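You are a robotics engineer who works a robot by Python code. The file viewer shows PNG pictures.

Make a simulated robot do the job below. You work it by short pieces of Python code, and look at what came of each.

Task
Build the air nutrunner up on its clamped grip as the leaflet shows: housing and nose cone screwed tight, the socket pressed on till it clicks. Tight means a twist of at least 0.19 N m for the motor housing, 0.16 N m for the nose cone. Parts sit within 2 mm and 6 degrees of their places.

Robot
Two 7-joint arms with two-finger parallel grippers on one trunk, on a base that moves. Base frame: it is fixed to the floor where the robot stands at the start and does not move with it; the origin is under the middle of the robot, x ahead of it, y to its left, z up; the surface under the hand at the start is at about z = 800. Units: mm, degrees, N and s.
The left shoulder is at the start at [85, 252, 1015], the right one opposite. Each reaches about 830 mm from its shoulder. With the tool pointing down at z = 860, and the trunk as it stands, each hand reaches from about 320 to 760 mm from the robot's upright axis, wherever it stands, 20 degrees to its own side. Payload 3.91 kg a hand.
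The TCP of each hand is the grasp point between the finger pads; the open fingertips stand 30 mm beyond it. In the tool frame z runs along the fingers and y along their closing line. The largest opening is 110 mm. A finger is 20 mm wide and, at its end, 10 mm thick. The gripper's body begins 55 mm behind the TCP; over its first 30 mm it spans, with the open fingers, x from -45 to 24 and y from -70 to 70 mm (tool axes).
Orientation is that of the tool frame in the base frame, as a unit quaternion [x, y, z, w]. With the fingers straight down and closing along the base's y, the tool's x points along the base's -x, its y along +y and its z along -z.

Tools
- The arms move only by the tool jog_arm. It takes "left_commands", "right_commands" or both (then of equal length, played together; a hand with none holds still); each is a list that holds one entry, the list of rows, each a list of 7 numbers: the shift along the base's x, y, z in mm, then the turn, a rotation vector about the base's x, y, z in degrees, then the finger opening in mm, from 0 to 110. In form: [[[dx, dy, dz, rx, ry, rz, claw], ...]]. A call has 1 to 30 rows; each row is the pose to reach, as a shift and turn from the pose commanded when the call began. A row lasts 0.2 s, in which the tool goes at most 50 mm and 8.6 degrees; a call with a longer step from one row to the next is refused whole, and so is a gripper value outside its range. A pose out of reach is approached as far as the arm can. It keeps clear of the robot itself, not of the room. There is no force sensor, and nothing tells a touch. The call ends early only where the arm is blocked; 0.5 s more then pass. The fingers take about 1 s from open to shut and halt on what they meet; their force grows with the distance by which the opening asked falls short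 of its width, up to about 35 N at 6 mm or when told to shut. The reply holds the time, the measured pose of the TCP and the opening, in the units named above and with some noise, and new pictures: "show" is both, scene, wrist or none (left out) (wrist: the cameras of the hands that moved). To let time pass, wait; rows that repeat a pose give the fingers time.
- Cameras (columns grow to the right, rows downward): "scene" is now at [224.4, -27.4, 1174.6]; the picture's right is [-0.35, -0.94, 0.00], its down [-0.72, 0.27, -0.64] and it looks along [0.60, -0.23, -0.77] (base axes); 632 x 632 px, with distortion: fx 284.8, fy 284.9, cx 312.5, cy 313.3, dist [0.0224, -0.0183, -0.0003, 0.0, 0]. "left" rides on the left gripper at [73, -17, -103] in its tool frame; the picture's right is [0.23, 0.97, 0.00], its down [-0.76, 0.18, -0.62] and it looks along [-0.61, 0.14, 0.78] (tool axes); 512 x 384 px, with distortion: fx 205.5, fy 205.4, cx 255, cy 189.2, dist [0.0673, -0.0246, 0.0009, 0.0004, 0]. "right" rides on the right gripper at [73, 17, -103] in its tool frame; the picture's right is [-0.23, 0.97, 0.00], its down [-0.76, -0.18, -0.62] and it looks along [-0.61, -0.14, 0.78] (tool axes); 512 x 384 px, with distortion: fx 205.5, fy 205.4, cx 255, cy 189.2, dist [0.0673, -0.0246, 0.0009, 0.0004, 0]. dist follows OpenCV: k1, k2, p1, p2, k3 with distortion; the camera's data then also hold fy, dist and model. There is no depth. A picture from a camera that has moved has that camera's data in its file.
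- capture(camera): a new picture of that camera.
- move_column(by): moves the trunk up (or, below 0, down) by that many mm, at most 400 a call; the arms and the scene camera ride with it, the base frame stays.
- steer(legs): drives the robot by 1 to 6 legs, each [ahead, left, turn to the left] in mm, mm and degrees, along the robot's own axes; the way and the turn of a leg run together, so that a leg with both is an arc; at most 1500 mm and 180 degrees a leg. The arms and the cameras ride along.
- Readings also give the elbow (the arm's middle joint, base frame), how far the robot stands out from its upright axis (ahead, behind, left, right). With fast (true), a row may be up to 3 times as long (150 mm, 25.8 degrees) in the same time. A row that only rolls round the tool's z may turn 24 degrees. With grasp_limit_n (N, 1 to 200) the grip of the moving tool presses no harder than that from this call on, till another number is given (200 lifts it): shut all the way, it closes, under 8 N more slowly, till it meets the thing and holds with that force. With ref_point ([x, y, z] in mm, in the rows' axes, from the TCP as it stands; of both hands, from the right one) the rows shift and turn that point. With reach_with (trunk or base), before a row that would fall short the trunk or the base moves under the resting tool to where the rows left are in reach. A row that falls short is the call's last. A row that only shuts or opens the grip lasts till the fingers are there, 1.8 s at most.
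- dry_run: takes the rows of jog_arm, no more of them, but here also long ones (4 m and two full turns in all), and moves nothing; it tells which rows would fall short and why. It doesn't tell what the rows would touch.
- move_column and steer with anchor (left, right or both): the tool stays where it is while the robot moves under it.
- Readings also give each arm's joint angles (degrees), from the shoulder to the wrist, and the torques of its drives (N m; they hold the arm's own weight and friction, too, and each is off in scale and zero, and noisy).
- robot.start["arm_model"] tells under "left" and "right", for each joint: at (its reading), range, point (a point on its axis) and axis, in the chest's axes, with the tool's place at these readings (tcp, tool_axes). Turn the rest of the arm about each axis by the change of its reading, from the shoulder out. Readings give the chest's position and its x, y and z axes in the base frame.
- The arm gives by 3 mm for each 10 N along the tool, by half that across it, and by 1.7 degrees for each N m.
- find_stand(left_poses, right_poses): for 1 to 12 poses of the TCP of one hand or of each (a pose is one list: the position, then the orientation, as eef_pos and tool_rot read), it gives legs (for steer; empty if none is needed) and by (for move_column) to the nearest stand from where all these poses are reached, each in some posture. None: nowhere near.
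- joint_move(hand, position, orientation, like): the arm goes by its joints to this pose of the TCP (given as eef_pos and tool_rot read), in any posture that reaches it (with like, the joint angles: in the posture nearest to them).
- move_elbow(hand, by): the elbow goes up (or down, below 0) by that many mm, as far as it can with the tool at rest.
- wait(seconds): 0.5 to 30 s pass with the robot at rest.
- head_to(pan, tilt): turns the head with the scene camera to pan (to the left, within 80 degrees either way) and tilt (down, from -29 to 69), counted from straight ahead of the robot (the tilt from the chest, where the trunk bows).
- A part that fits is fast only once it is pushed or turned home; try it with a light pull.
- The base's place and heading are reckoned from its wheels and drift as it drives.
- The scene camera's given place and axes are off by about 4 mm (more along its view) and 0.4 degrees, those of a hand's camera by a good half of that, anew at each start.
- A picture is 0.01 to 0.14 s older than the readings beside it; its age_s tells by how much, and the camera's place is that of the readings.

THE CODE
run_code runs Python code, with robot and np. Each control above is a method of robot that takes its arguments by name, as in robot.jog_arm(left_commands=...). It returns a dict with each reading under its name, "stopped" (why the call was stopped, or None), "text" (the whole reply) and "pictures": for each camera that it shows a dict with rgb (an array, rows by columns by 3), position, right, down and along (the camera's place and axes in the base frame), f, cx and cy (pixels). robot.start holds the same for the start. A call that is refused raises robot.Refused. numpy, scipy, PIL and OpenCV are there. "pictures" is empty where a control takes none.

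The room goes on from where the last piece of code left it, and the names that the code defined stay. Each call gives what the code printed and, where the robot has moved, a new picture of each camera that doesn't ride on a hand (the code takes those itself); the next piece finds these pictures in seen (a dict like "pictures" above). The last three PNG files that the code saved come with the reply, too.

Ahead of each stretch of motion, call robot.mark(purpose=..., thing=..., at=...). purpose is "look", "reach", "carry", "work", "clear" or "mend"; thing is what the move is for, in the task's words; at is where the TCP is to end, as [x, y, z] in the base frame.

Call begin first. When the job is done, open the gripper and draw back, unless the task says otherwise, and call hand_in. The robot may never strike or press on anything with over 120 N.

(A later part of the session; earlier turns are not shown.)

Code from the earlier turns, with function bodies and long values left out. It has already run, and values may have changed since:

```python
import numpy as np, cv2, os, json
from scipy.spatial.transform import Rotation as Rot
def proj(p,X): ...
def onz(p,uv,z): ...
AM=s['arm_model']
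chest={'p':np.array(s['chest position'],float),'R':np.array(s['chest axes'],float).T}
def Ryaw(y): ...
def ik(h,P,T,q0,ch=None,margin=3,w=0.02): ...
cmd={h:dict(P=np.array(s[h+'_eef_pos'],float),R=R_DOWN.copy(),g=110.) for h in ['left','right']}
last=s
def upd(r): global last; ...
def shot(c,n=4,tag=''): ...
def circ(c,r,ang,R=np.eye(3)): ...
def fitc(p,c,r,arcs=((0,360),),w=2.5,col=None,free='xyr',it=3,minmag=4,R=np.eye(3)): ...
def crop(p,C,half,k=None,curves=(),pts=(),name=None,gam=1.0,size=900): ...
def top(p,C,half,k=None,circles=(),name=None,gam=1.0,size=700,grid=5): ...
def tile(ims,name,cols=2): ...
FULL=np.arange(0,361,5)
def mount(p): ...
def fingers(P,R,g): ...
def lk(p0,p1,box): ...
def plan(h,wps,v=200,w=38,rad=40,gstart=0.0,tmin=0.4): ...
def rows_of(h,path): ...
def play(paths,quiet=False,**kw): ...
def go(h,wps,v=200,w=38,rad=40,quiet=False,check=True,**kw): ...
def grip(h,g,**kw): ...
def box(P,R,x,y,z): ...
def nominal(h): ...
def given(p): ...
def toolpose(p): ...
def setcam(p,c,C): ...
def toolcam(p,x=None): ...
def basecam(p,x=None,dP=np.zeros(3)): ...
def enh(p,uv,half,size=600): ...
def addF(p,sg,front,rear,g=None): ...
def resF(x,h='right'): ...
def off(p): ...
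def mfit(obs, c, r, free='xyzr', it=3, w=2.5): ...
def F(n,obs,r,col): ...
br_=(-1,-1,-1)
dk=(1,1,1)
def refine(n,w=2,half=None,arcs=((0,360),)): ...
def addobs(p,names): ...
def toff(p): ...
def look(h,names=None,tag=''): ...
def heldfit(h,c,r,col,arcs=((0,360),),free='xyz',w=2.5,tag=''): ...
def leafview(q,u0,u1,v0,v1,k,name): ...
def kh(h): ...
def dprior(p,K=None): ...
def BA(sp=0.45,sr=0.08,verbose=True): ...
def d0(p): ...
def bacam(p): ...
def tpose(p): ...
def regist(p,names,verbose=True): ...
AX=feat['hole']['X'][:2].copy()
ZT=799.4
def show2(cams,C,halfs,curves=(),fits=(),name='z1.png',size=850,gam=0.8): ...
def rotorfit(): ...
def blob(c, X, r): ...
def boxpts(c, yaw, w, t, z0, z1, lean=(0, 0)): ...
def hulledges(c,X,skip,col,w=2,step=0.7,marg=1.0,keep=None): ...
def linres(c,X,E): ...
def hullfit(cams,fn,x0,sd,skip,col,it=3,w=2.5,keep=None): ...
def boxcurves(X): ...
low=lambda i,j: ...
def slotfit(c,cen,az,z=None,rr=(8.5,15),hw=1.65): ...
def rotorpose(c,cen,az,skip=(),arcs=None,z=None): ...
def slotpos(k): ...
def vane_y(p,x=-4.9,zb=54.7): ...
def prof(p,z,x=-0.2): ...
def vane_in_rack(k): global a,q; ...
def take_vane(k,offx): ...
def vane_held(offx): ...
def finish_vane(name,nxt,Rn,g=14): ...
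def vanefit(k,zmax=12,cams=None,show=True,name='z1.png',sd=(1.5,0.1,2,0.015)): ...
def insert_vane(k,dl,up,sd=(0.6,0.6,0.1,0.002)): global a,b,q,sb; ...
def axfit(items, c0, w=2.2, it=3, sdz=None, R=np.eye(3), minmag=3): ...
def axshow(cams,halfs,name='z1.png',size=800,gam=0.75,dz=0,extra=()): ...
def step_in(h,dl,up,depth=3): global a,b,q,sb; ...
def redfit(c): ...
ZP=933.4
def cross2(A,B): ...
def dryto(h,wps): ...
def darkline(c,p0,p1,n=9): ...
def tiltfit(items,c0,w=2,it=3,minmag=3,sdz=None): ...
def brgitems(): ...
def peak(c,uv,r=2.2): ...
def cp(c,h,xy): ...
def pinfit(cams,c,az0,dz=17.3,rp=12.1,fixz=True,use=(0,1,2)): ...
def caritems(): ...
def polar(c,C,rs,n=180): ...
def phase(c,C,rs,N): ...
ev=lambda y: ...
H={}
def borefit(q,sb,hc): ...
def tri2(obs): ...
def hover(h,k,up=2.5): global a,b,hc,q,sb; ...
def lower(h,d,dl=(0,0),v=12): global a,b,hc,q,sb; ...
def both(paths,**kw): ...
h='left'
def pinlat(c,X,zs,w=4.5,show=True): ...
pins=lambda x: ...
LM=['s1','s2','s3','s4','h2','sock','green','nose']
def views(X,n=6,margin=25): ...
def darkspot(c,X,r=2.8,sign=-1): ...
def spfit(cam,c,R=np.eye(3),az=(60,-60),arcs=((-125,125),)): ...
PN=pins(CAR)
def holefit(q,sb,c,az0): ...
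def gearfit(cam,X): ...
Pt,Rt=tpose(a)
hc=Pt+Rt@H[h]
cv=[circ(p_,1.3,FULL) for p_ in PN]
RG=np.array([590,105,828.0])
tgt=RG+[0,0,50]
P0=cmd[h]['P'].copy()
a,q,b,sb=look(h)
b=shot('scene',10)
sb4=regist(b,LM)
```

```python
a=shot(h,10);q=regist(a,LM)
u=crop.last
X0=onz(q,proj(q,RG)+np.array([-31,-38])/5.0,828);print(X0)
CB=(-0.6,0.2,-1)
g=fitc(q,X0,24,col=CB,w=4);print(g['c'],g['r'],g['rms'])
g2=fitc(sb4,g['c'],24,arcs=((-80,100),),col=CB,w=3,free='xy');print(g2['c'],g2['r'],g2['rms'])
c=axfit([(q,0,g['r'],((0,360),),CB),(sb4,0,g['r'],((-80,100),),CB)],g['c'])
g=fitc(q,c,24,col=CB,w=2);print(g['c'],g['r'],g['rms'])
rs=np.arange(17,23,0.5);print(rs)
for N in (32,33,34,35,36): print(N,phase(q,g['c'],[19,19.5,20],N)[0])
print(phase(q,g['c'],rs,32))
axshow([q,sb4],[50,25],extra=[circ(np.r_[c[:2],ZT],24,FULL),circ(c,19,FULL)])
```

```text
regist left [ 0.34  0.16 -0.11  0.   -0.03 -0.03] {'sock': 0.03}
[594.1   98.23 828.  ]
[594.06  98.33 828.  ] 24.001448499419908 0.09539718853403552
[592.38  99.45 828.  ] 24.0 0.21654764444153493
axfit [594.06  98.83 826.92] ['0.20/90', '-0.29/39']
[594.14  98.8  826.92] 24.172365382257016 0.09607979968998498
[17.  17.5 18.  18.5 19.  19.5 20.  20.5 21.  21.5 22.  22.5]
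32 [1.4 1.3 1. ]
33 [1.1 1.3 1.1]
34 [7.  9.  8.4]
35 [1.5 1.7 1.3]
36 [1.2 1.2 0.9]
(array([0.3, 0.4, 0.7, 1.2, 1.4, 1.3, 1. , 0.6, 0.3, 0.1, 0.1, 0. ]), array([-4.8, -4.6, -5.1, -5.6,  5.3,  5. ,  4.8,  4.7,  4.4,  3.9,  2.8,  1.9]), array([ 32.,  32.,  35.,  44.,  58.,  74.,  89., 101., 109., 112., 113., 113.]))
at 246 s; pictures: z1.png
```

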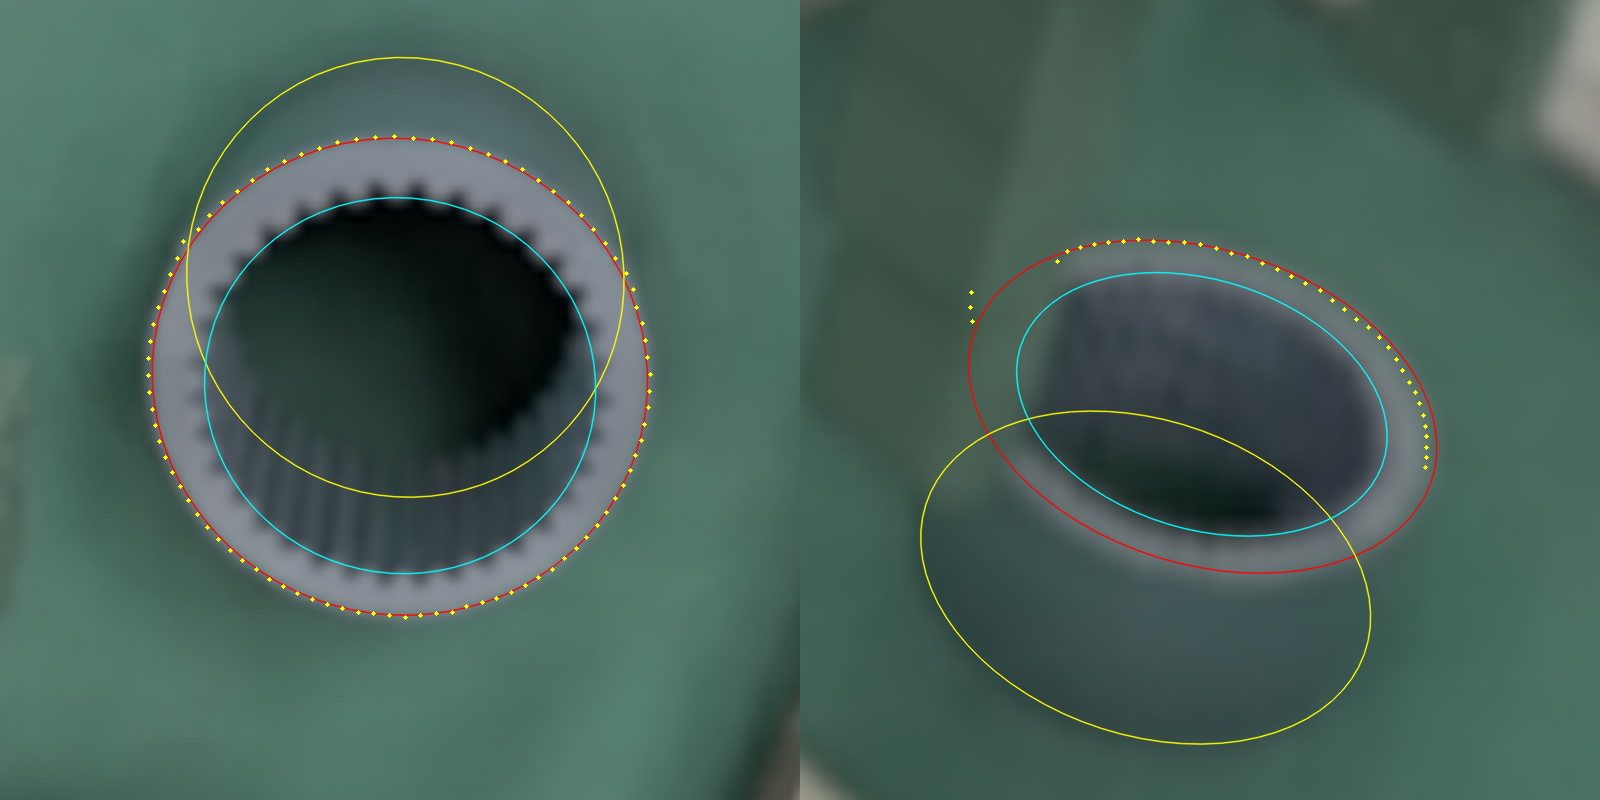

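```python
SX=np.array([423.7,-44.7])
cv=[circ(np.r_[SX,1029.5],4.7,FULL),circ(np.r_[SX,1017],6.3,FULL),circ(np.r_[SX,959.7],6.3,FULL),circ(np.r_[SX,959.7],19,FULL)]
crop(sb4,np.r_[AX,990],62,size=1000,gam=0.8,curves=cv,name='v.png')
g=fitc(sb4,np.r_[SX,959.7],19,col=br_,w=2,arcs=((40,300),),free='xy');print(g['c'],g['r'])
g=fitc(sb4,np.r_[SX,1029.5],4.7,col=br_,w=3,arcs=((-110,70),),free='xy');print(g['c'],g['r'])
def hole3(sb,c,az0):
    ob=[]
    for k in range(3):
        X=c+12.2*ev(az0+120*k);gg=fitc(sb,X,2.8,col=dk,w=1.5);ob.append((k,gg['c']))
    print(np.mean([o[1] for o in ob],0))
hole3(sb4,np.r_[SX,959.7],40.2)
print(dryto('left',[(np.r_[594,99,845],Ryaw(71)),(np.r_[560,70,1000],Ryaw(71)),(np.r_[500,20,1092],Ryaw(71)),(np.r_[424,-44,1092],Ryaw(71)),(np.r_[424,-44,979],Ryaw(71))]))
```

```text
[424.02 -44.8  959.7 ] 19.0
[ 425.6   -45.55 1029.5 ] 4.7
[423.81 -44.66 959.7 ]
every row is in reach
at 246 s; pictures: scene, v.png
```

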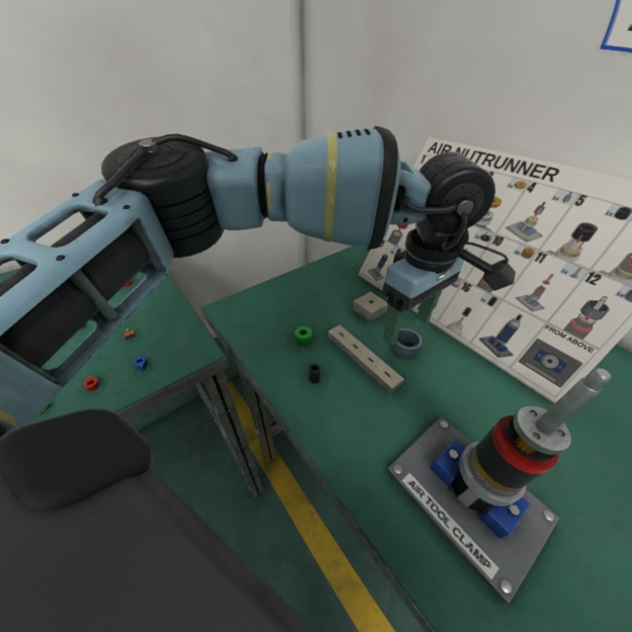

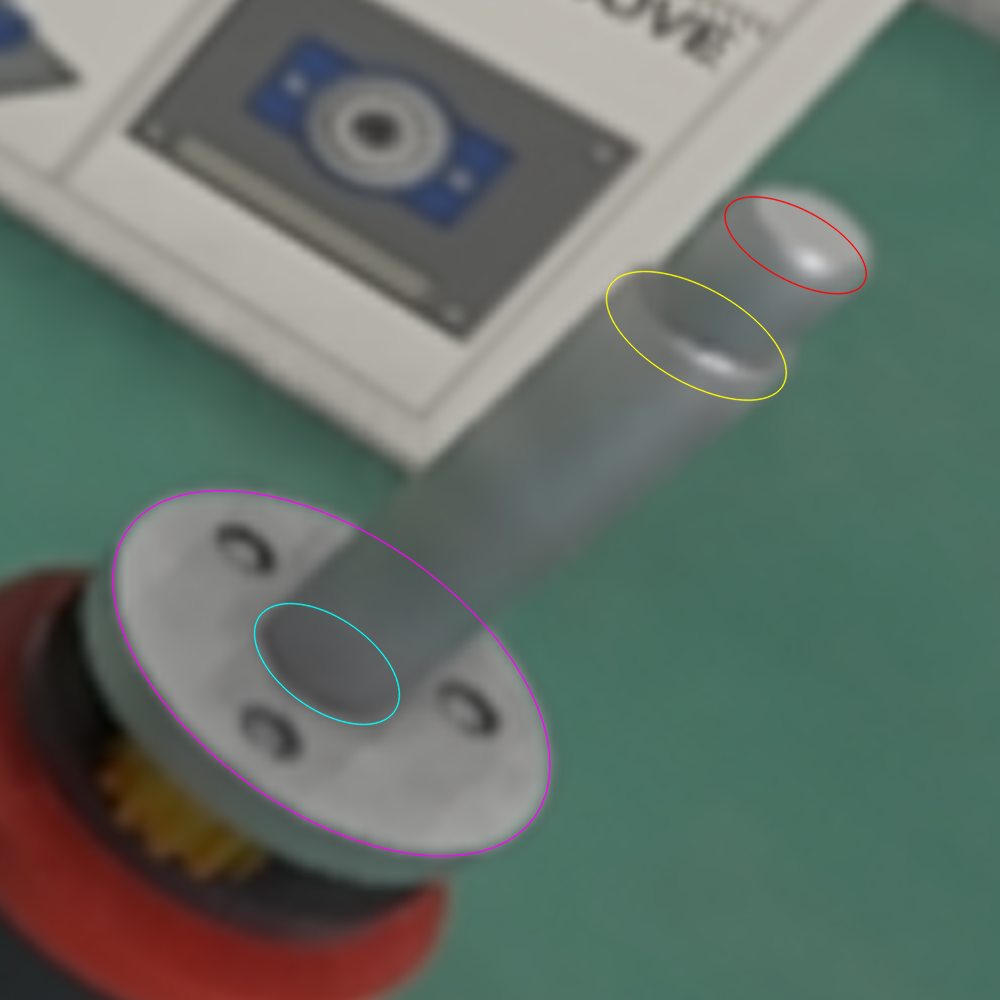

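```python
RGc=np.array([594.2,99.1,826.3]);print(toff(a));TL=RGc+[0,0,19]-np.array([-0.3,-0.5,0.3])
go(h,[(np.r_[TL[:2],862],None,64),(TL,None,64)],v=55,rad=6,quiet=True)
grip(h,0,grasp_limit_n=33)
ag=shot(h,6);qg=regist(ag,LM)
robot.mark(purpose='carry',thing='ring gear',at=(TL+[0,0,45]).tolist())
go(h,[(TL+[0,0,45],None)],v=70)
a=shot(h,8);zt=tpose(ag)[0][2]-826.3;print(zt)
def ringfit(tc,c):
    g=fitc(tc,c,24.2,arcs=((-55,55),(130,230)),col=CB,w=3,free='xyz');g2=fitc(tc,c,24.2,arcs=((-55,55),(130,230)),col=CB,w=3,free='xyr');print('xyz',g['c'],'xyr',g2['c'],round(g2['r'],2),round(g2['rms'],2));return g2
g0=ringfit(toolcam(ag),np.array([0,0,zt]));g=ringfit(toolcam(a),np.array([0,0,zt]))
tile([crop(toolcam(p),g0['c'],70,size=600,gam=0.8,curves=[circ(gg['c'],gg['r'],FULL),circ(gg['c']+[0,0,26.9],gg['r'],FULL)],pts=[gg['e']]) for p,gg in ((ag,g0),(a,g))],'v.png',2)
```

```text
[-0.06 -0.69  1.01]
NOTE ["left joints allow a turn about the tool's z of: [120.0, -240.0]"]
NOTE ["left joints allow a turn about the tool's z of: [120.0, -240.0]"]
left t 248.3 pos [595.3  99.3 845.7] err [ 0.8 -0.3  0.7] rot err [0.03 0.16 0.2 ] open 47.6 stopped None
   q [133.0, 20.7, -98.2, 78.9, -81.5, 86.3, -51.4] tau [19.68, -1.02, 8.82, -0.94, 0.02, 0.14, 0.08] chest [69.6, 0.8, 1022.5] [-3.2, 0.6, 0.3]
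regist left [ 0.19 -0.15 -0.48 -0.04 -0.04 -0.01] {'sock': 0.03}
NOTE ["left joints allow a turn about the tool's z of: [120.0, -230.0]"]
left t 249.9 pos [595.7 100.5 890.3] err [1.2 0.9 0.3] rot err [0.03 0.16 0.2 ] open 47.6 stopped None
   q [136.5, 20.4, -95.8, 77.5, -79.0, 90.6, -52.2] tau [20.11, -0.56, 8.75, -1.31, 0.08, 0.14, 0.12] chest [69.6, 0.9, 1022.5] [-3.2, 0.6, 0.3]
18.621027351050543
xyz [-0.82 -0.07 18.59] xyr [-0.84 -0.06 18.62] 24.21 0.1
xyz [-0.9  -0.1  18.68] xyr [-0.87 -0.11 18.62] 24.19 0.11
at 250 s; pictures: scene, v.png
```

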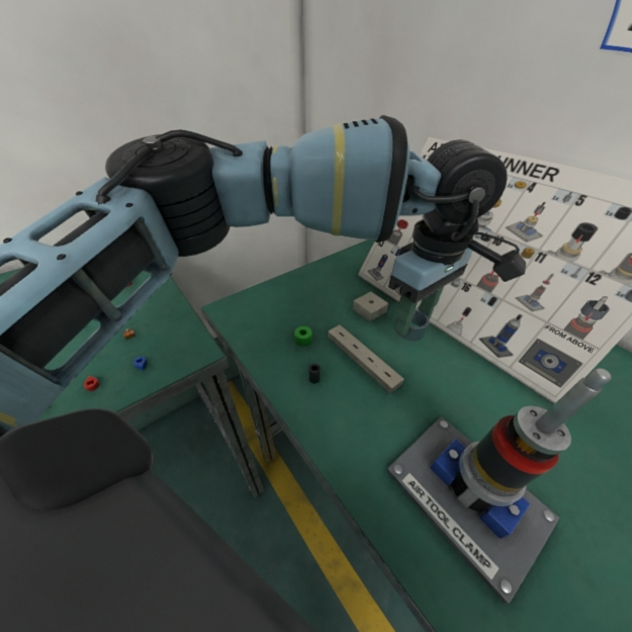

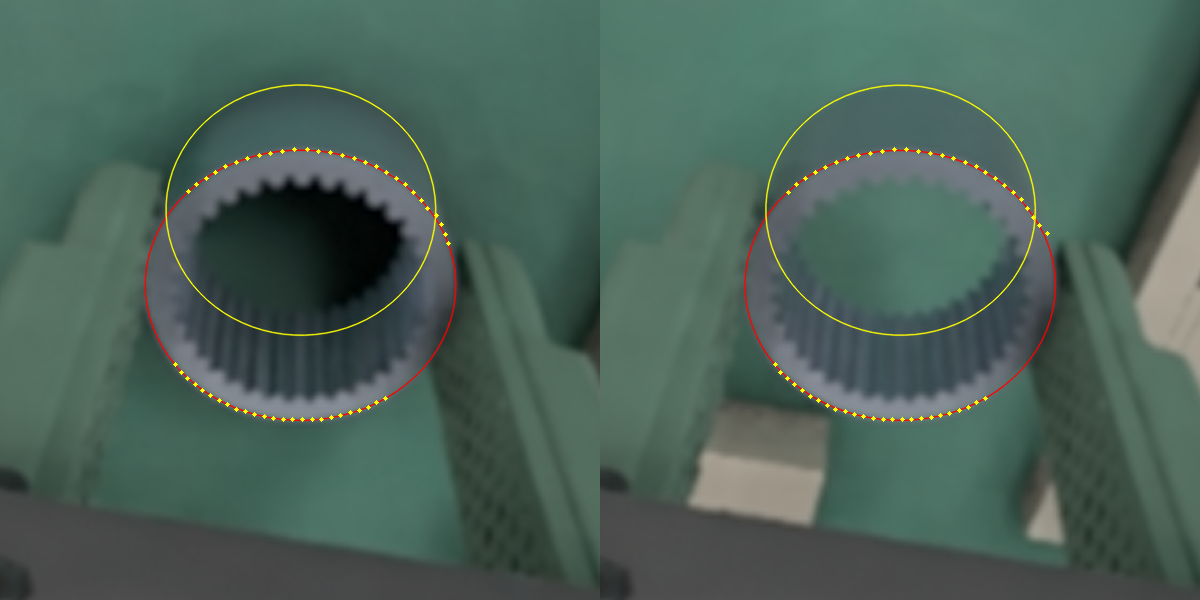

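```python
H['left']=np.array([-0.85,-0.08,18.6]);SX=np.array([423.85,-44.7])
Rl=Ryaw(71);T=np.r_[SX,959.7+3.5+26.9]-Rl@H['left']-[0,-0.3,0]
robot.mark(purpose='carry',thing='ring gear',at=T.tolist())
go(h,[(np.r_[545,58,1045],None),(np.r_[490,12,1093],None),(np.r_[T[:2],1093],None),(T,Rl)],v=130,rad=15)
a,q,b,sb=look(h)
Pt,Rt=tpose(a);hc=Pt+Rt@H[h];print('held',hc);g=ringfit(toolcam(a),H[h])
cv=[circ(np.r_[SX,959.7],19,FULL),circ(np.r_[AX,ZP],24,FULL),circ(hc,24.2,FULL),circ(hc-[0,0,26.9],24.2,FULL)]
tile([crop(q,np.r_[AX,975],70,size=700,gam=0.7,curves=cv),crop(sb,np.r_[AX,970],58,size=700,gam=0.7,curves=cv)],'v.png',2)
```

```text
NOTE ["left joints allow a turn about the tool's z of: [150.0, -200.0]"]
left t 254.1 pos [ 425.1  -45.7 1010. ] err [ 1.6  -0.52  1.3 ] rot err [0.03 0.16 0.2 ] open 47.6 stopped None
   q [152.1, 6.3, -87.5, 91.8, -62.8, 94.3, -21.6] tau [15.04, 2.83, 8.34, -2.78, -0.08, 0.07, 0.09] chest [70.1, -1.1, 1021.0] [-3.2, 0.6, 0.3]
regist left [-0.25  0.42  0.02  0.05  0.03  0.  ] {'s2': 0.03, 'h2': 0.02}
regist scene [ 0.07 -0.54 -0.02 -0.07  0.03 -0.03] {'s1': 0.1, 's2': 0.08, 's3': 0.17, 's4': 0.0, 'h2': 0.05, 'sock': 0.11, 'green': 0.14}
held [424.36 -45.06 990.57]
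xyz [-0.78  0.   18.39] xyr [-0.91  0.03 18.6 ] 24.24 0.17
at 254 s; pictures: scene, v.png
```

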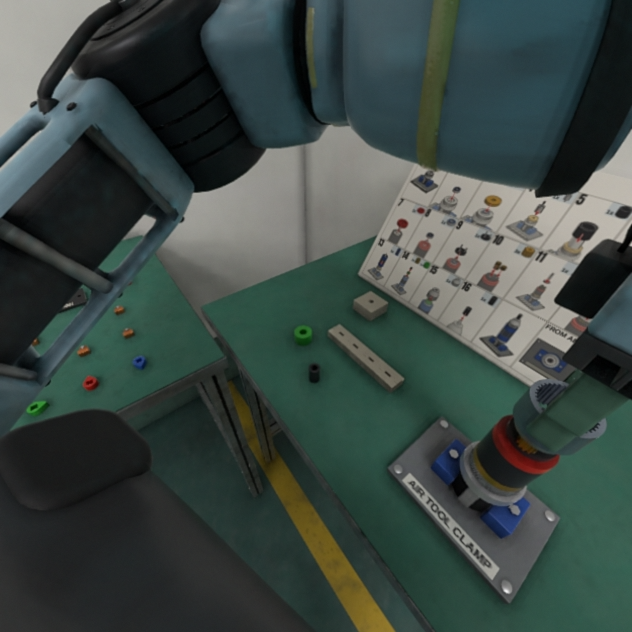

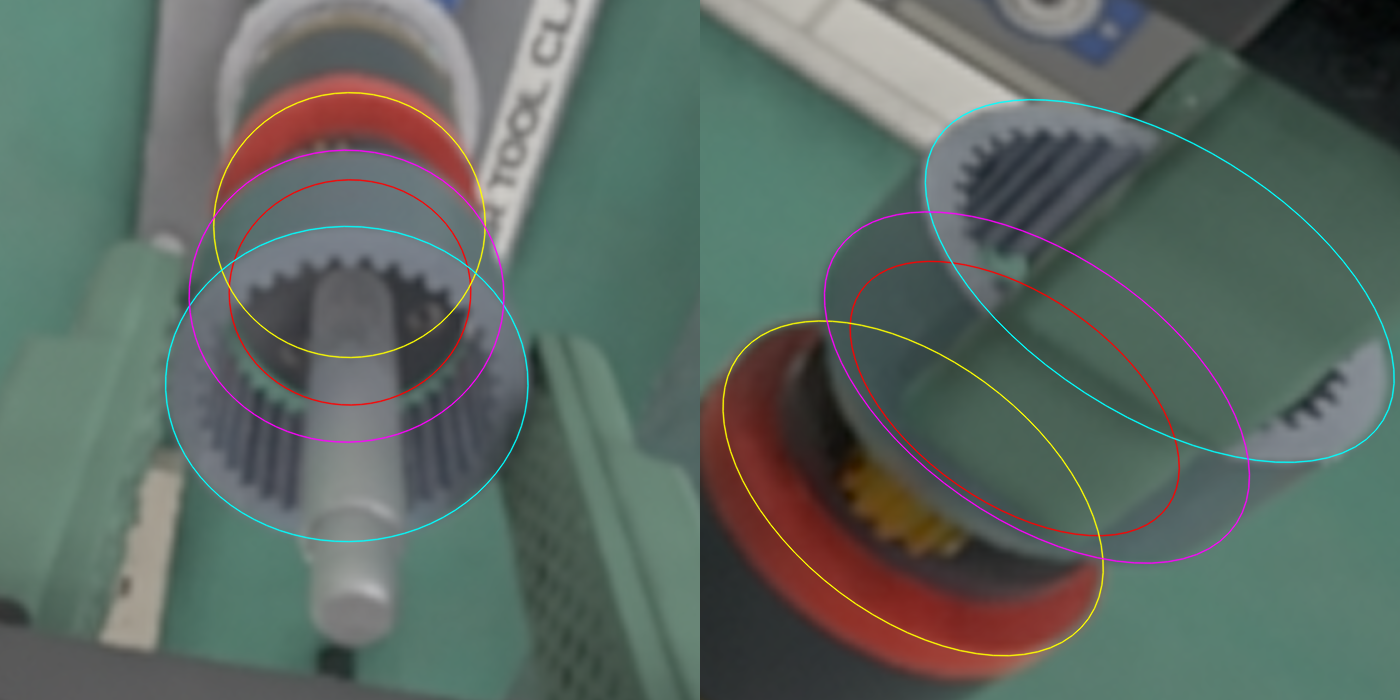

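```python
g=fitc(q,np.r_[SX,959.7],19,arcs=((5,45),(100,135)),col=(0,1,0.3),w=2,free='xy');print('disc',g['c'],g['n'])
g=fitc(q,np.r_[SX,1030.5],4.5,arcs=((-10,150),),col=br_,w=3,free='xy');print('top',g['c'],g['n'])
c=axfit([(q,0,24.2,((20,120),(205,295)),CB),(sb,0,24.2,((45,125),(245,300)),CB)],hc,sdz=0.3)
dl=SX-c[:2];print(dl)
dz=step_in('left',np.clip(dl,-0.6,0.6)*0.6,4.0,depth=3.5)
Pt,Rt=tpose(a);hc=Pt+Rt@H[h];print('held',hc);g=ringfit(toolcam(a),H[h])
cv=[circ(np.r_[SX,959.7],19,FULL),circ(np.r_[AX,ZP],24,FULL),circ(hc,24.2,FULL),circ(hc-[0,0,26.9],24.2,FULL)]
tile([crop(q,np.r_[AX,975],70,size=700,gam=0.7,curves=cv),crop(sb,np.r_[AX,970],58,size=700,gam=0.7,curves=cv)],'v.png',2)
```

```text
disc [423.53 -44.83 959.7 ] 15
top [ 423.85  -43.15 1030.5 ] 40
axfit [424.27 -44.74 990.3 ] ['0.10/37', '-0.16/21']
[-0.42  0.04]
NOTE ["left joints allow a turn about the tool's z of: [150.0, -200.0]"]
regist left [ 0.1   0.24 -0.45  0.01 -0.04 -0.01] {'s2': 0.15, 's4': 0.37, 'h2': 0.16}
regist scene [ 0.08 -0.42  0.08 -0.07  0.03 -0.03] {'s1': 0.11, 's2': 0.13, 's3': 0.19, 's4': 0.02, 'h2': 0.14, 'sock': 0.13, 'green': 0.12}
went down 7.55 of 7.50 dtau [ 0.25 -0.06  0.02 -0.13  0.03 -0.01 -0.02] [-0.05 -1.09  0.42]
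held [423.5  -45.46 983.02]
xyz [-0.75  0.06 18.33] xyr [-0.9   0.09 18.6 ] 24.25 0.19
at 256 s; pictures: scene, v.png
```

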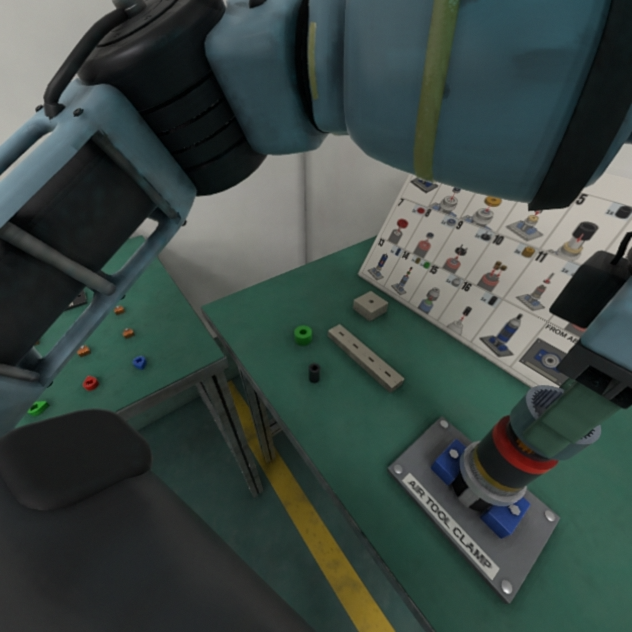

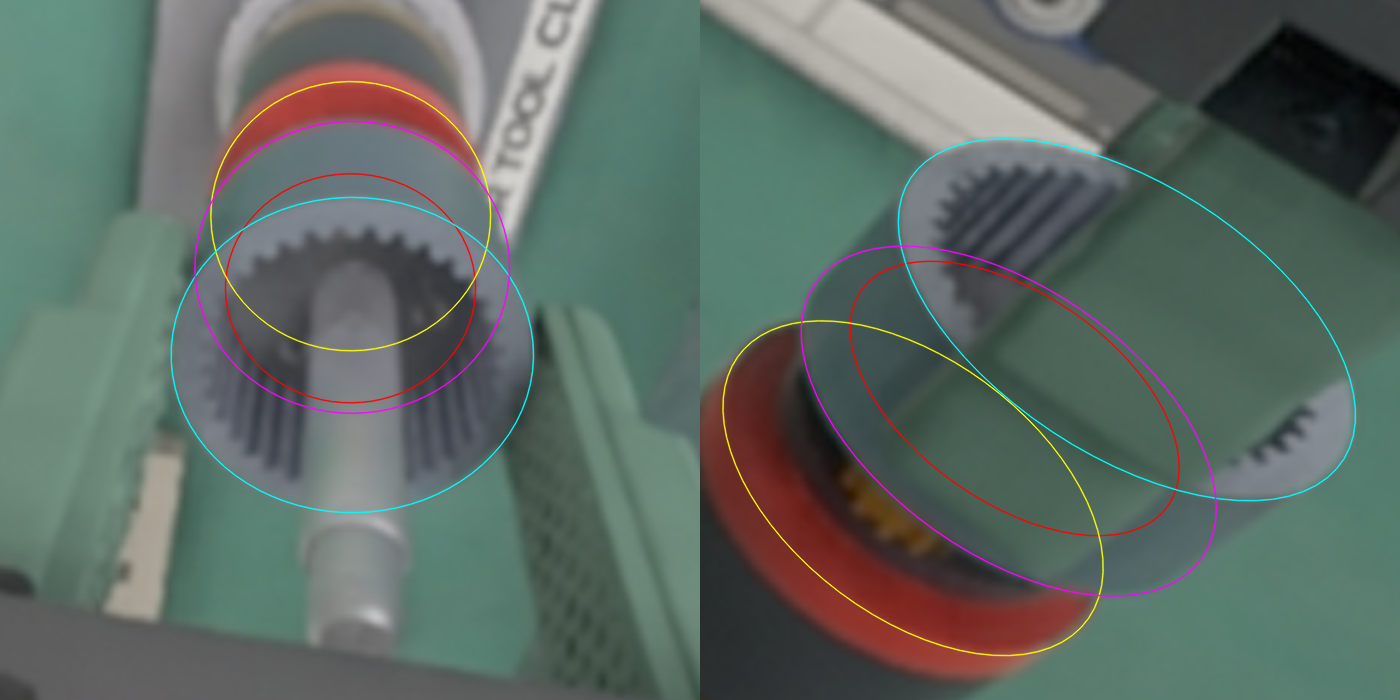

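```python
lower('left',8,(0.15,0.3),v=8);g=ringfit(toolcam(a),H[h])
if toff(a)[2]<1.4 and abs(g['c'][0]+0.9)<0.5:
    lower('left',hc[2]-960.4,(0.1,0.2),v=12);g=ringfit(toolcam(a),H[h])
cv=[circ(np.r_[SX,959.7],19,FULL),circ(np.r_[AX,ZP],24,FULL),circ(hc,24.2,FULL),circ(hc-[0,0,26.9],24.2,FULL)]
tile([crop(q,np.r_[AX,965],70,size=700,gam=0.7,curves=cv),crop(sb,np.r_[AX,960],58,size=700,gam=0.7,curves=cv)],'v.png',2)
```

```text
NOTE ["left joints allow a turn about the tool's z of: [150.0, -200.0]"]
regist left [-0.28 -0.07 -0.61 -0.02 -0.   -0.01] {'s2': 0.1, 's4': 0.39, 'h2': 0.21}
regist scene [ 0.1  -0.45  0.05 -0.07  0.03 -0.03] {'s1': 0.13, 's2': 0.13, 's3': 0.19, 's4': 0.01, 'h2': 0.13, 'sock': 0.12, 'green': 0.14}
went down 8.72 of 8.00 dtau [ 0.12 -0.46  0.15  0.37 -0.01  0.01  0.09] [-0.05 -0.91 -0.3 ] held [423.64 -44.97 974.3 ]
xyz [-0.77  0.02 18.36] xyr [-0.91  0.05 18.6 ] 24.25 0.13
NOTE ["left joints allow a turn about the tool's z of: [150.0, -200.0]"]
regist left [ 0.19  0.46 -0.38  0.04 -0.05 -0.01] {'s2': 0.06, 's4': 0.22, 'h2': 0.13}
regist scene [ 0.12 -0.47 -0.1  -0.07  0.03 -0.03] {'s1': 0.11, 's2': 0.11, 's3': 0.16, 's4': 0.02, 'h2': 0.1, 'sock': 0.15, 'green': 0.15}
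went down 13.41 of 13.90 dtau [ 0.24 -0.28 -0.11  0.24  0.06  0.15 -0.08] [-0.07 -0.39  0.2 ] held [423.71 -44.25 960.89]
xyz [-0.76  0.02 18.32] xyr [-0.93  0.05 18.6 ] 24.26 0.25
at 260 s; pictures: scene, v.png
```

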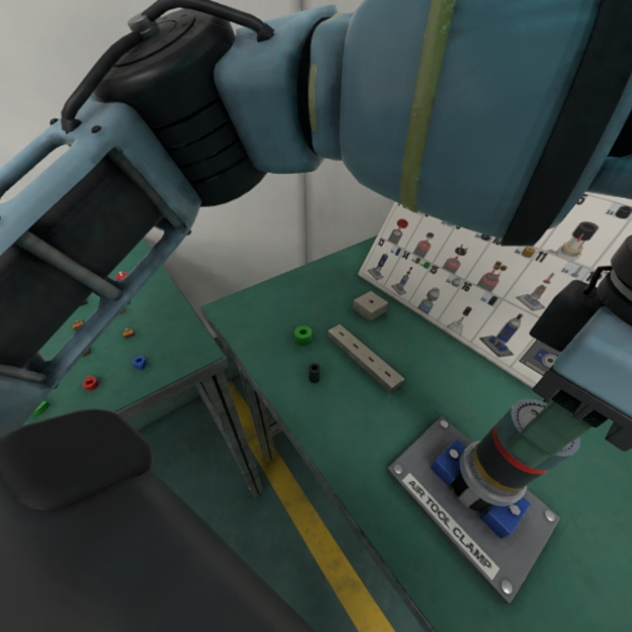

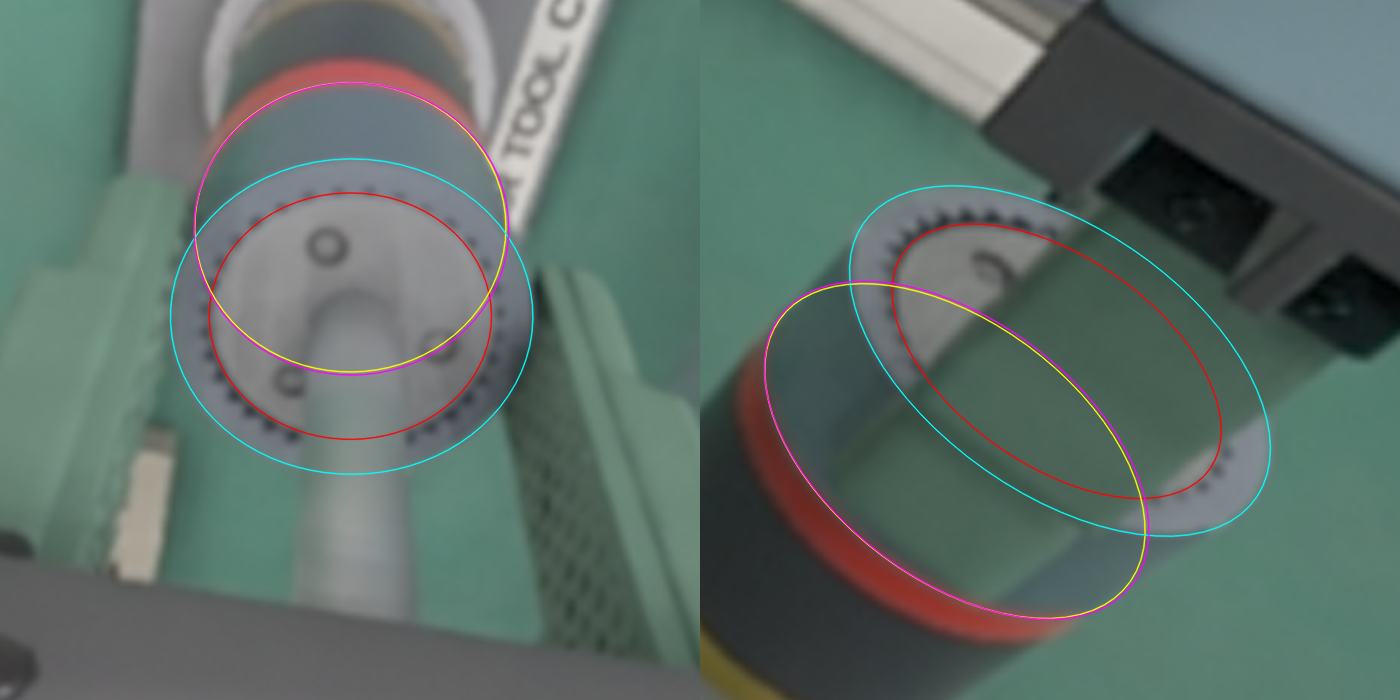

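```python
lower('left',1.3,(0.05,0),v=4)
print(last['chest position'],last['trunk travel left (down, up)'])
Rr=cmd['right']['R']
def Q(R): return Rot.from_matrix(R).as_quat().tolist()
poses=[[325,-490,912]+Q(Ryaw(-30)),[340,-450,1000]+Q(Ryaw(-30)),[400,-200,1160]+Q(Ryaw(20)),[424,-44,1160]+Q(Ryaw(60)),[424,-44,980]+Q(Ryaw(60))]
print(robot.find_stand(right_poses=poses)['text'])
print(dryto('right',[(np.r_[325,-490,960],Ryaw(-30)),(np.r_[325,-490,912],Ryaw(-30)),(np.r_[400,-250,1000],Ryaw(-30)),(np.r_[424,-150,1160],Ryaw(-30)),(np.r_[424,-44,1160],Ryaw(-30))]))
```

```text
NOTE ["left joints allow a turn about the tool's z of: [150.0, -200.0]"]
regist left [ 0.17  0.45 -0.2   0.04 -0.05 -0.01] {'s2': 0.05, 's4': 0.18, 'h2': 0.16}
regist scene [ 0.02 -0.56 -0.04 -0.06  0.02 -0.02] {'s1': 0.08, 's2': 0.08, 's3': 0.19, 's4': 0.05, 'h2': 0.05, 'sock': 0.06, 'green': 0.13}
went down 0.26 of 1.30 dtau [-1.09 -0.67 -0.9   0.22 -0.01 -0.08  0.04] [-0.12 -0.38  1.24] held [423.72 -44.24 960.64]
[69.9, -1.0, 1021.0] [-271.0, 244.0]
legs: [[0.0, 0.0, 15.0]]
by: 0.0
right hand would fall short: row 1, 5 (row 1: joint 1, 6 at its end (1 is at the shoulder); short by 81.0 mm and 0.0 degrees; no clear posture reaches the last pose from here; it does with the base 0.0 mm ahead and 100.0 to the left; with reach_with the robot looks for a place from which the rows are in reach)
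at 261 s; pictures: scene
```

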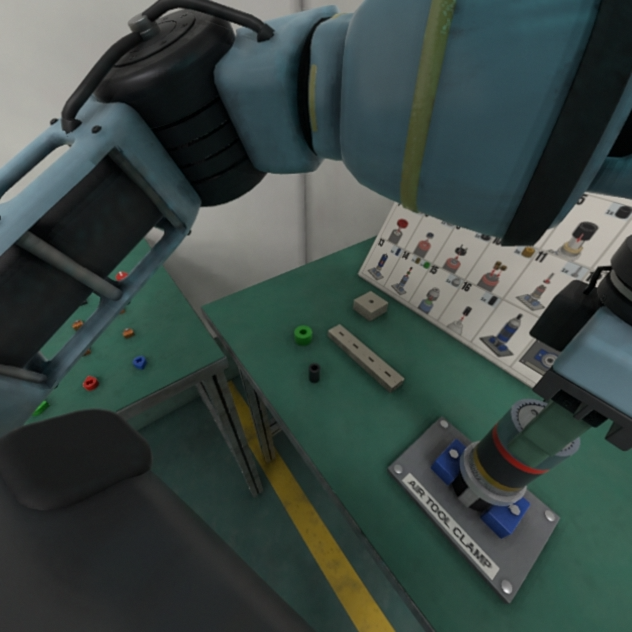

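```python
print(AM['right']['range'],AM['left']['range'])
def marg(h_,P,R,dz,q0):
    ch=dict(p=chest['p']+[0,0,dz],R=chest['R'])
    q_,e=ik(h_,np.array(P,float),R,q0,ch,margin=3)
    rg=np.array(AM[h_]['range']);m=np.minimum(q_-rg[:,0],rg[:,1]-q_)
    return q_,e,m
qr0=np.array([146.5,21,-85.4,109.9,-67.1,94.5,-60.1]);ql0=np.array([152.1,6.3,-87.5,91.8,-62.8,94.3,-21.6])
tests=[('right','hs hover',(325,-490,965),-30),('right','hs pick',(325,-490,912),-30),('right','ax hi',(424,-44,1160),20),('right','ax lo',(424,-44,975),20),('right','nose',(315.5,-263,850),-30),('right','nose hov',(315.5,-263,890),-30),('right','spring',(632,-588,835),-35),
('left','collar',(511,258,835),71),('left','ax',(424,-44,1085),71),('left','sock',(453,195,840),71)]
for dz in (0,60,100,140,180):
    print('dz',dz)
    for h_,n,P,y in tests:
        q_,e,m=marg(h_,P,Ryaw(y),dz,qr0 if h_=='right' else ql0);print('  ',h_,n,q_.round(0),'err %.1f'%e,'min margin %.0f j%d'%(m.min(),m.argmin()+1))
```

```text
[[-66.0, 170.0], [-23.0, 147.0], [-147.0, 147.0], [2.0, 144.0], [-164.0, 164.0], [-115.0, 115.0], [-172.0, 172.0]] [[-66.0, 170.0], [-23.0, 147.0], [-147.0, 147.0], [2.0, 144.0], [-164.0, 164.0], [-115.0, 115.0], [-172.0, 172.0]]
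dz 0
   right hs hover [ 116.  100.  -54.  121.  -74.  112. -125.] err 0.0 min margin 3 j6
   right hs pick [ 143.  102.  -88.  125.  -81.  109. -125.] err 0.0 min margin 6 j6
   right ax hi [ 164.   15.  -80.   82.  -53.  112. -122.] err 0.0 min margin 3 j6
   right ax lo [ 142.   21.  -81.  108.  -71.   99. -111.] err 0.0 min margin 16 j6
   right nose [120.  67. -77. 141. -79.  98. -76.] err 29.0 min margin 3 j4
   right nose hov [128.  67. -76. 141. -71. 101. -74.] err 23.1 min margin 3 j4
   right spring [ 129.   41. -100.   21.  -82.   90. -166.] err 0.2 min margin 6 j7
   left collar [ 138.   51. -104.  108.  -84.   84.  -54.] err 0.0 min margin 31 j6
   left ax [158.   5. -83.  82. -58. 102. -26.] err 0.0 min margin 12 j1
   left sock [ 139.   47. -102.  120.  -83.   83.  -37.] err 0.0 min margin 24 j4
dz 60
   right hs hover [ 143.  102.  -88.  125.  -82.  108. -125.] err 0.0 min margin 7 j6
   right hs pick [ 137.  104.  -93.  127.  -87.   98. -127.] err 0.0 min margin 17 j4
   right ax hi [ 151.   17.  -72.   92.  -62.  112. -114.] err 0.0 min margin 3 j6
   right ax lo [ 138.   22.  -86.  112.  -76.   93. -109.] err 0.0 min margin 22 j6
   right nose [112.  68. -83. 141. -92.  92. -77.] err 28.9 min margin 3 j4
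   right nose hov [117.  68. -79. 141. -83.  96. -76.] err 30.1 min margin 3 j4
   right spring [ 122.   40.  -98.   18.  -81.   84. -167.] err 0.2 min margin 5 j7
   left collar [ 133.   50. -108.  108.  -89.   77.  -53.] err 0.0 min margin 36 j4
   left ax [153.   6. -86.  91. -62.  96. -22.] err 0.0 min margin 17 j1
   left sock [ 134.   46. -108.  120.  -90.   77.  -36.] err 0.0 min margin 24 j4
dz 100
   right hs hover [ 138.  104.  -92.  127.  -86.  100. -126.] err 0.0 min margin 15 j6
   right hs pick [ 132.  105.  -97.  128.  -92.   91. -127.] err 0.0 min margin 16 j4
   right ax hi [ 148.   18.  -74.   98.  -64.  108. -113.] err 0.0 min margin 7 j6
   right ax lo [ 135.   22.  -91.  114.  -80.   89. -109.] err 0.0 min margin 26 j6
   right nose [ 110.   68.  -91.  141. -101.   86.  -76.] err 23.1 min margin 3 j4
   right nose hov [112.  68. -83. 141. -92.  92. -77.] err 28.9 min margin 3 j4
   right spring [ 117.   38.  -91.   14.  -85.   81. -169.] err 2.5 min margin 3 j7
   left collar [ 130.   49. -111.  106.  -92.   72.  -53.] err 0.0 min margin 36 j3
   left ax [150.   7. -89.  95. -65.  92. -21.] err 0.0 min margin 20 j1
   left sock [ 131.   45. -111.  118.  -95.   73.  -36.] err 0.0 min margin 26 j4
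dz 140
   right hs hover [ 134.  105.  -96.  128.  -90.   93. -127.] err 0.0 min margin 16 j4
   right hs pick [ 127.  104. -101.  127.  -96.   83. -127.] err 0.0 min margin 17 j4
   right ax hi [ 145.   20.  -77.  103.  -67.  104. -112.] err 0.0 min margin 11 j6
   right ax lo [ 133.   22.  -95.  114.  -85.   85. -108.] err 0.0 min margin 30 j4
   right nose [ 111.   67. -102.  141. -111.   80.  -74.] err 12.8 min margin 3 j4
   right nose hov [ 110.   68.  -91.  141. -101.   86.  -76.] err 23.1 min margin 3 j4
   right spring [ 112.   38.  -87.   14.  -87.   77. -169.] err 7.2 min margin 3 j7
   left collar [ 127.   48. -114.  104.  -95.   68.  -52.] err 0.0 min margin 33 j3
   left ax [147.   7. -92.  98. -68.  88. -19.] err 0.0 min margin 23 j1
   left sock [ 127.   44. -114.  116.  -99.   69.  -35.] err 0.0 min margin 28 j4
dz 180
   right hs hover [ 129.  105. -100.  127.  -95.   86. -127.] err 0.0 min margin 17 j4
   right hs pick [ 123.  102. -105.  125. -100.   76. -126.] err 0.0 min margin 19 j4
   right ax hi [ 142.   21.  -80.  107.  -70.  100. -111.] err 0.0 min margin 15 j6
   right ax lo [ 130.   22. -100.  114.  -89.   81. -108.] err 0.0 min margin 30 j4
   right nose [ 116.   65. -116.  140. -120.   72.  -69.] err 0.0 min margin 4 j4
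   right nose hov [ 111.   67. -102.  141. -111.   80.  -74.] err 12.8 min margin 3 j4
   right spring [ 108.   37.  -85.   13.  -88.   72. -169.] err 13.7 min margin 3 j7
   left collar [ 123.   46. -116.  101.  -97.   63.  -52.] err 0.0 min margin 31 j3
   left ax [144.   7. -95. 100. -72.  85. -18.] err 0.0 min margin 26 j1
   left sock [ 123.   42. -117.  113. -103.   65.  -34.] err 0.0 min margin 30 j3
at 261 s; pictures: none, as the robot has not moved
```

```python
robot.mark(purpose='clear',thing='ring gear',at=(cmd[h]['P']+50*ev(71)+[0,0,20]).tolist())
grip('left',62,quiet=True)
GC=np.array([511.55,258.55,818.9]);tgt=GC+[0,0,52]
robot.mark(purpose='reach',thing='green collar',at=tgt.tolist())
P0=cmd[h]['P'].copy()
go(h,[(P0+[0,0,20],None,62),(P0+60*ev(71)+[0,0,24],None,62),(np.r_[503,232,935],None,56),(tgt,Ryaw(71),56)],v=190,rad=18)
a,q,b,sb=look(h);agc=a
b=shot('scene',10);sb5=regist(b,LM)
tile([crop(q,GC,60,size=700,gam=0.8,curves=[circ(GC,17,FULL)]),crop(sb5,np.r_[AX,950],85,size=700)],'v.png',2)
robot.mark(purpose='reach',thing='motor housing',at=[325,-490,965])
r=robot.move_column(by=100,anchor='both');upd(r);print(r['text'])
```

```text
NOTE ["left joints allow a turn about the tool's z of: [150.0, -200.0]"]
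NOTE ["left joints allow a turn about the tool's z of: [110.0, -230.0]"]
left t 264.1 pos [510.  258.2 869.1] err [-1.55 -0.35 -1.8 ] rot err [0.03 0.16 0.2 ] open 56.1 stopped None
   q [137.9, 51.3, -98.0, 107.0, -81.6, 89.6, -53.7] tau [15.12, -2.59, 8.73, -1.19, -0.07, 0.11, 0.14] chest [67.8, 0.4, 1023.3] [-3.2, 0.6, 0.3]
regist left [-0.08 -0.42 -0.86 -0.02 -0.01  0.13] {'sock': 0.15, 'green': 0.23}
regist scene [ 0.06 -0.51 -0.01 -0.06  0.02 -0.04] {'s1': 0.12, 's2': 0.08, 's3': 0.13, 's4': 0.03, 'h2': 0.19, 'sock': 0.05, 'green': 0.1}
regist scene [ 0.06 -0.52 -0.01 -0.06  0.02 -0.04] {'s1': 0.12, 's2': 0.09, 's3': 0.14, 's4': 0.02, 'h2': 0.2, 'sock': 0.02, 'green': 0.09}
time: 266.3
left_eef_pos: [510.4, 257.9, 868.9]
left_tool_rot: [-0.582, 0.813, 0.001, -0.001]
left_opening: 56.1
left_joint angles: [124.4, 48.9, -104.6, 103.2, -89.0, 78.9, -55.0]
left_joint torques: [16.72, -0.67, 9.15, 0.22, 0.05, 0.28, 0.1]
left_elbow: [311.5, 483.7, 1120.0]
right_eef_pos: [341.2, -414.0, 993.4]
right_tool_rot: [0.253, 0.968, 0.0, 0.001]
right_opening: 89.8
right_joint angles: [155.2, 90.9, -109.7, 130.3, -79.8, 102.5, -110.2]
right_joint torques: [7.64, -7.45, 6.9, -2.1, 0.11, 0.34, 0.0]
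right_elbow: [96.0, -587.4, 1113.2]
trunk travel left (down, up): [-371.0, 144.0]
robot x, y, heading: [-3.2, 0.6, 0.3]
stands out: [573.0, 301.0, 557.0, 653.0]
chest position: [52.4, 0.2, 1115.7]
chest axes: [[0.8716, 0.0, -0.4903], [0.0, 1.0, 0.0], [0.4903, 0.0, 0.8716]]
head pan, tilt: [34.1, 42.0]
at 266 s; pictures: scene, v.png
```

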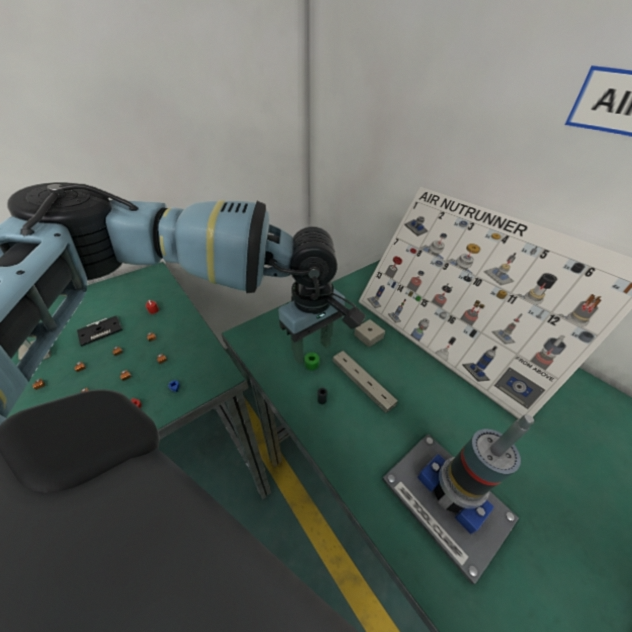

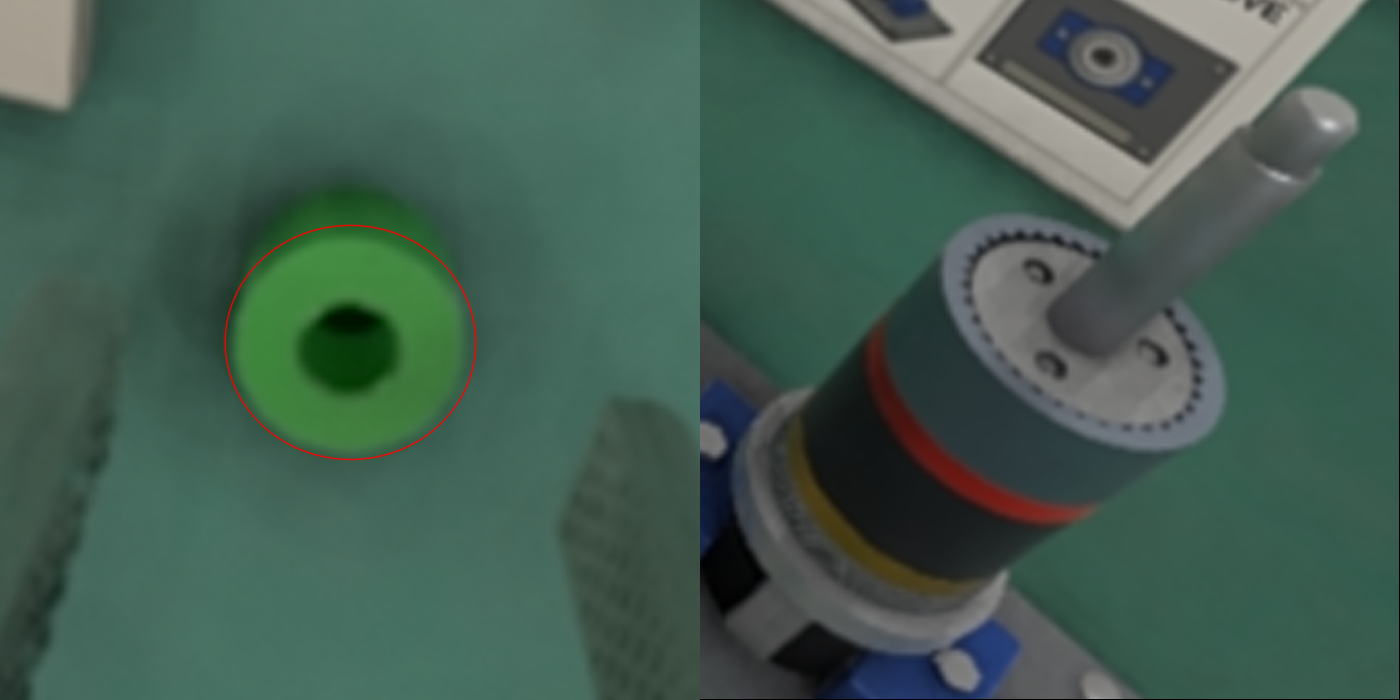

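```python
cmd['left']['P']=np.array(last['left_eef_pos'],float);cmd['right']['P']=np.array(last['right_eef_pos'],float)
h='right';a=shot(h,8);q=regist(a,LM)
HS=np.array([325,-490,ZT])
cv=[circ(HS,30,FULL),circ(HS+[0,0,98],30,FULL),circ(HS+[0,0,106],20,FULL)]
crop(q,HS+[0,0,60],60,size=800,gam=0.7,curves=cv,name='v.png')
```

```text
regist right [0. 0. 0. 0. 0. 0.] {}
at 266 s; pictures: v.png
```

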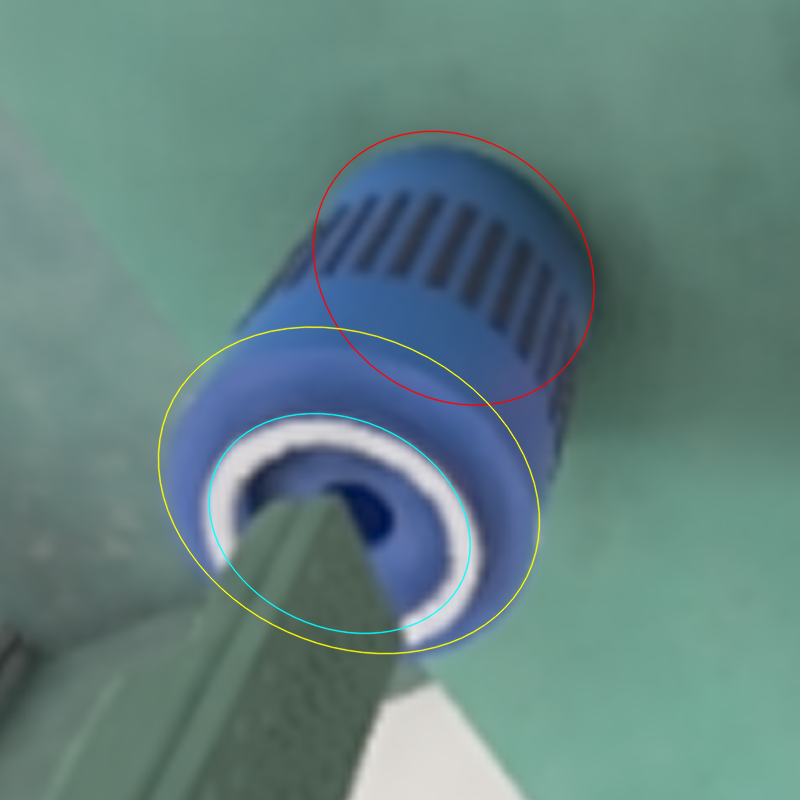

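```python
g=fitc(q,np.array([327,-490,905.4]),21,arcs=((30,260),),col=br_,w=4);print(g['c'],g['r'],g['rms']);gA=g;qA=q
tgt=np.array([326.5,-490,958])
robot.mark(purpose='reach',thing='motor housing',at=tgt.tolist())
go(h,[(np.r_[329,-478,975],None,86),(tgt,Ryaw(-29.3),86)],v=130,rad=15)
a=shot(h,10);q=regist(a,LM);print(toff(a))
g=fitc(q,np.array([327,-490,905.4]),21,col=br_,w=5);print(g['c'],g['r'],g['rms'])
c=axfit([(qA,0,g['r'],((30,260),),br_),(q,0,g['r'],((0,360),),br_)],g['c'])
axshow([qA,q],[60,95],dz=-30,extra=[circ(np.r_[c[:2],ZT],29,FULL),circ(c-[0,0,8],29,FULL)])
```

```text
[ 326.59 -491.75  905.4 ] 21.171088863228075 0.1618764266180011
NOTE ["right joints allow a turn about the tool's z of: [290.0, -40.0]"]
right t 267.9 pos [ 325.8 -488.4  959.1] err [-0.7  1.6  1.1] rot err [-0.03 -0.11  0.01] open 85.7 stopped None
   q [143.7, 101.4, -103.1, 124.6, -87.6, 101.5, -126.7] tau [5.16, -4.76, 7.05, -1.09, -0.07, 0.23, -0.08] chest [52.7, 0.4, 1117.3] [-3.2, 0.6, 0.3]
regist right [0. 0. 0. 0. 0. 0.] {}
[-0.79  1.29 -0.45]
[ 326.71 -491.04  905.4 ] 21.117691242159566 0.09775810914023225
axfit [ 326.42 -490.91  906.15] ['-0.21/54', '-0.14/90']
at 268 s; pictures: scene, z1.png
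```

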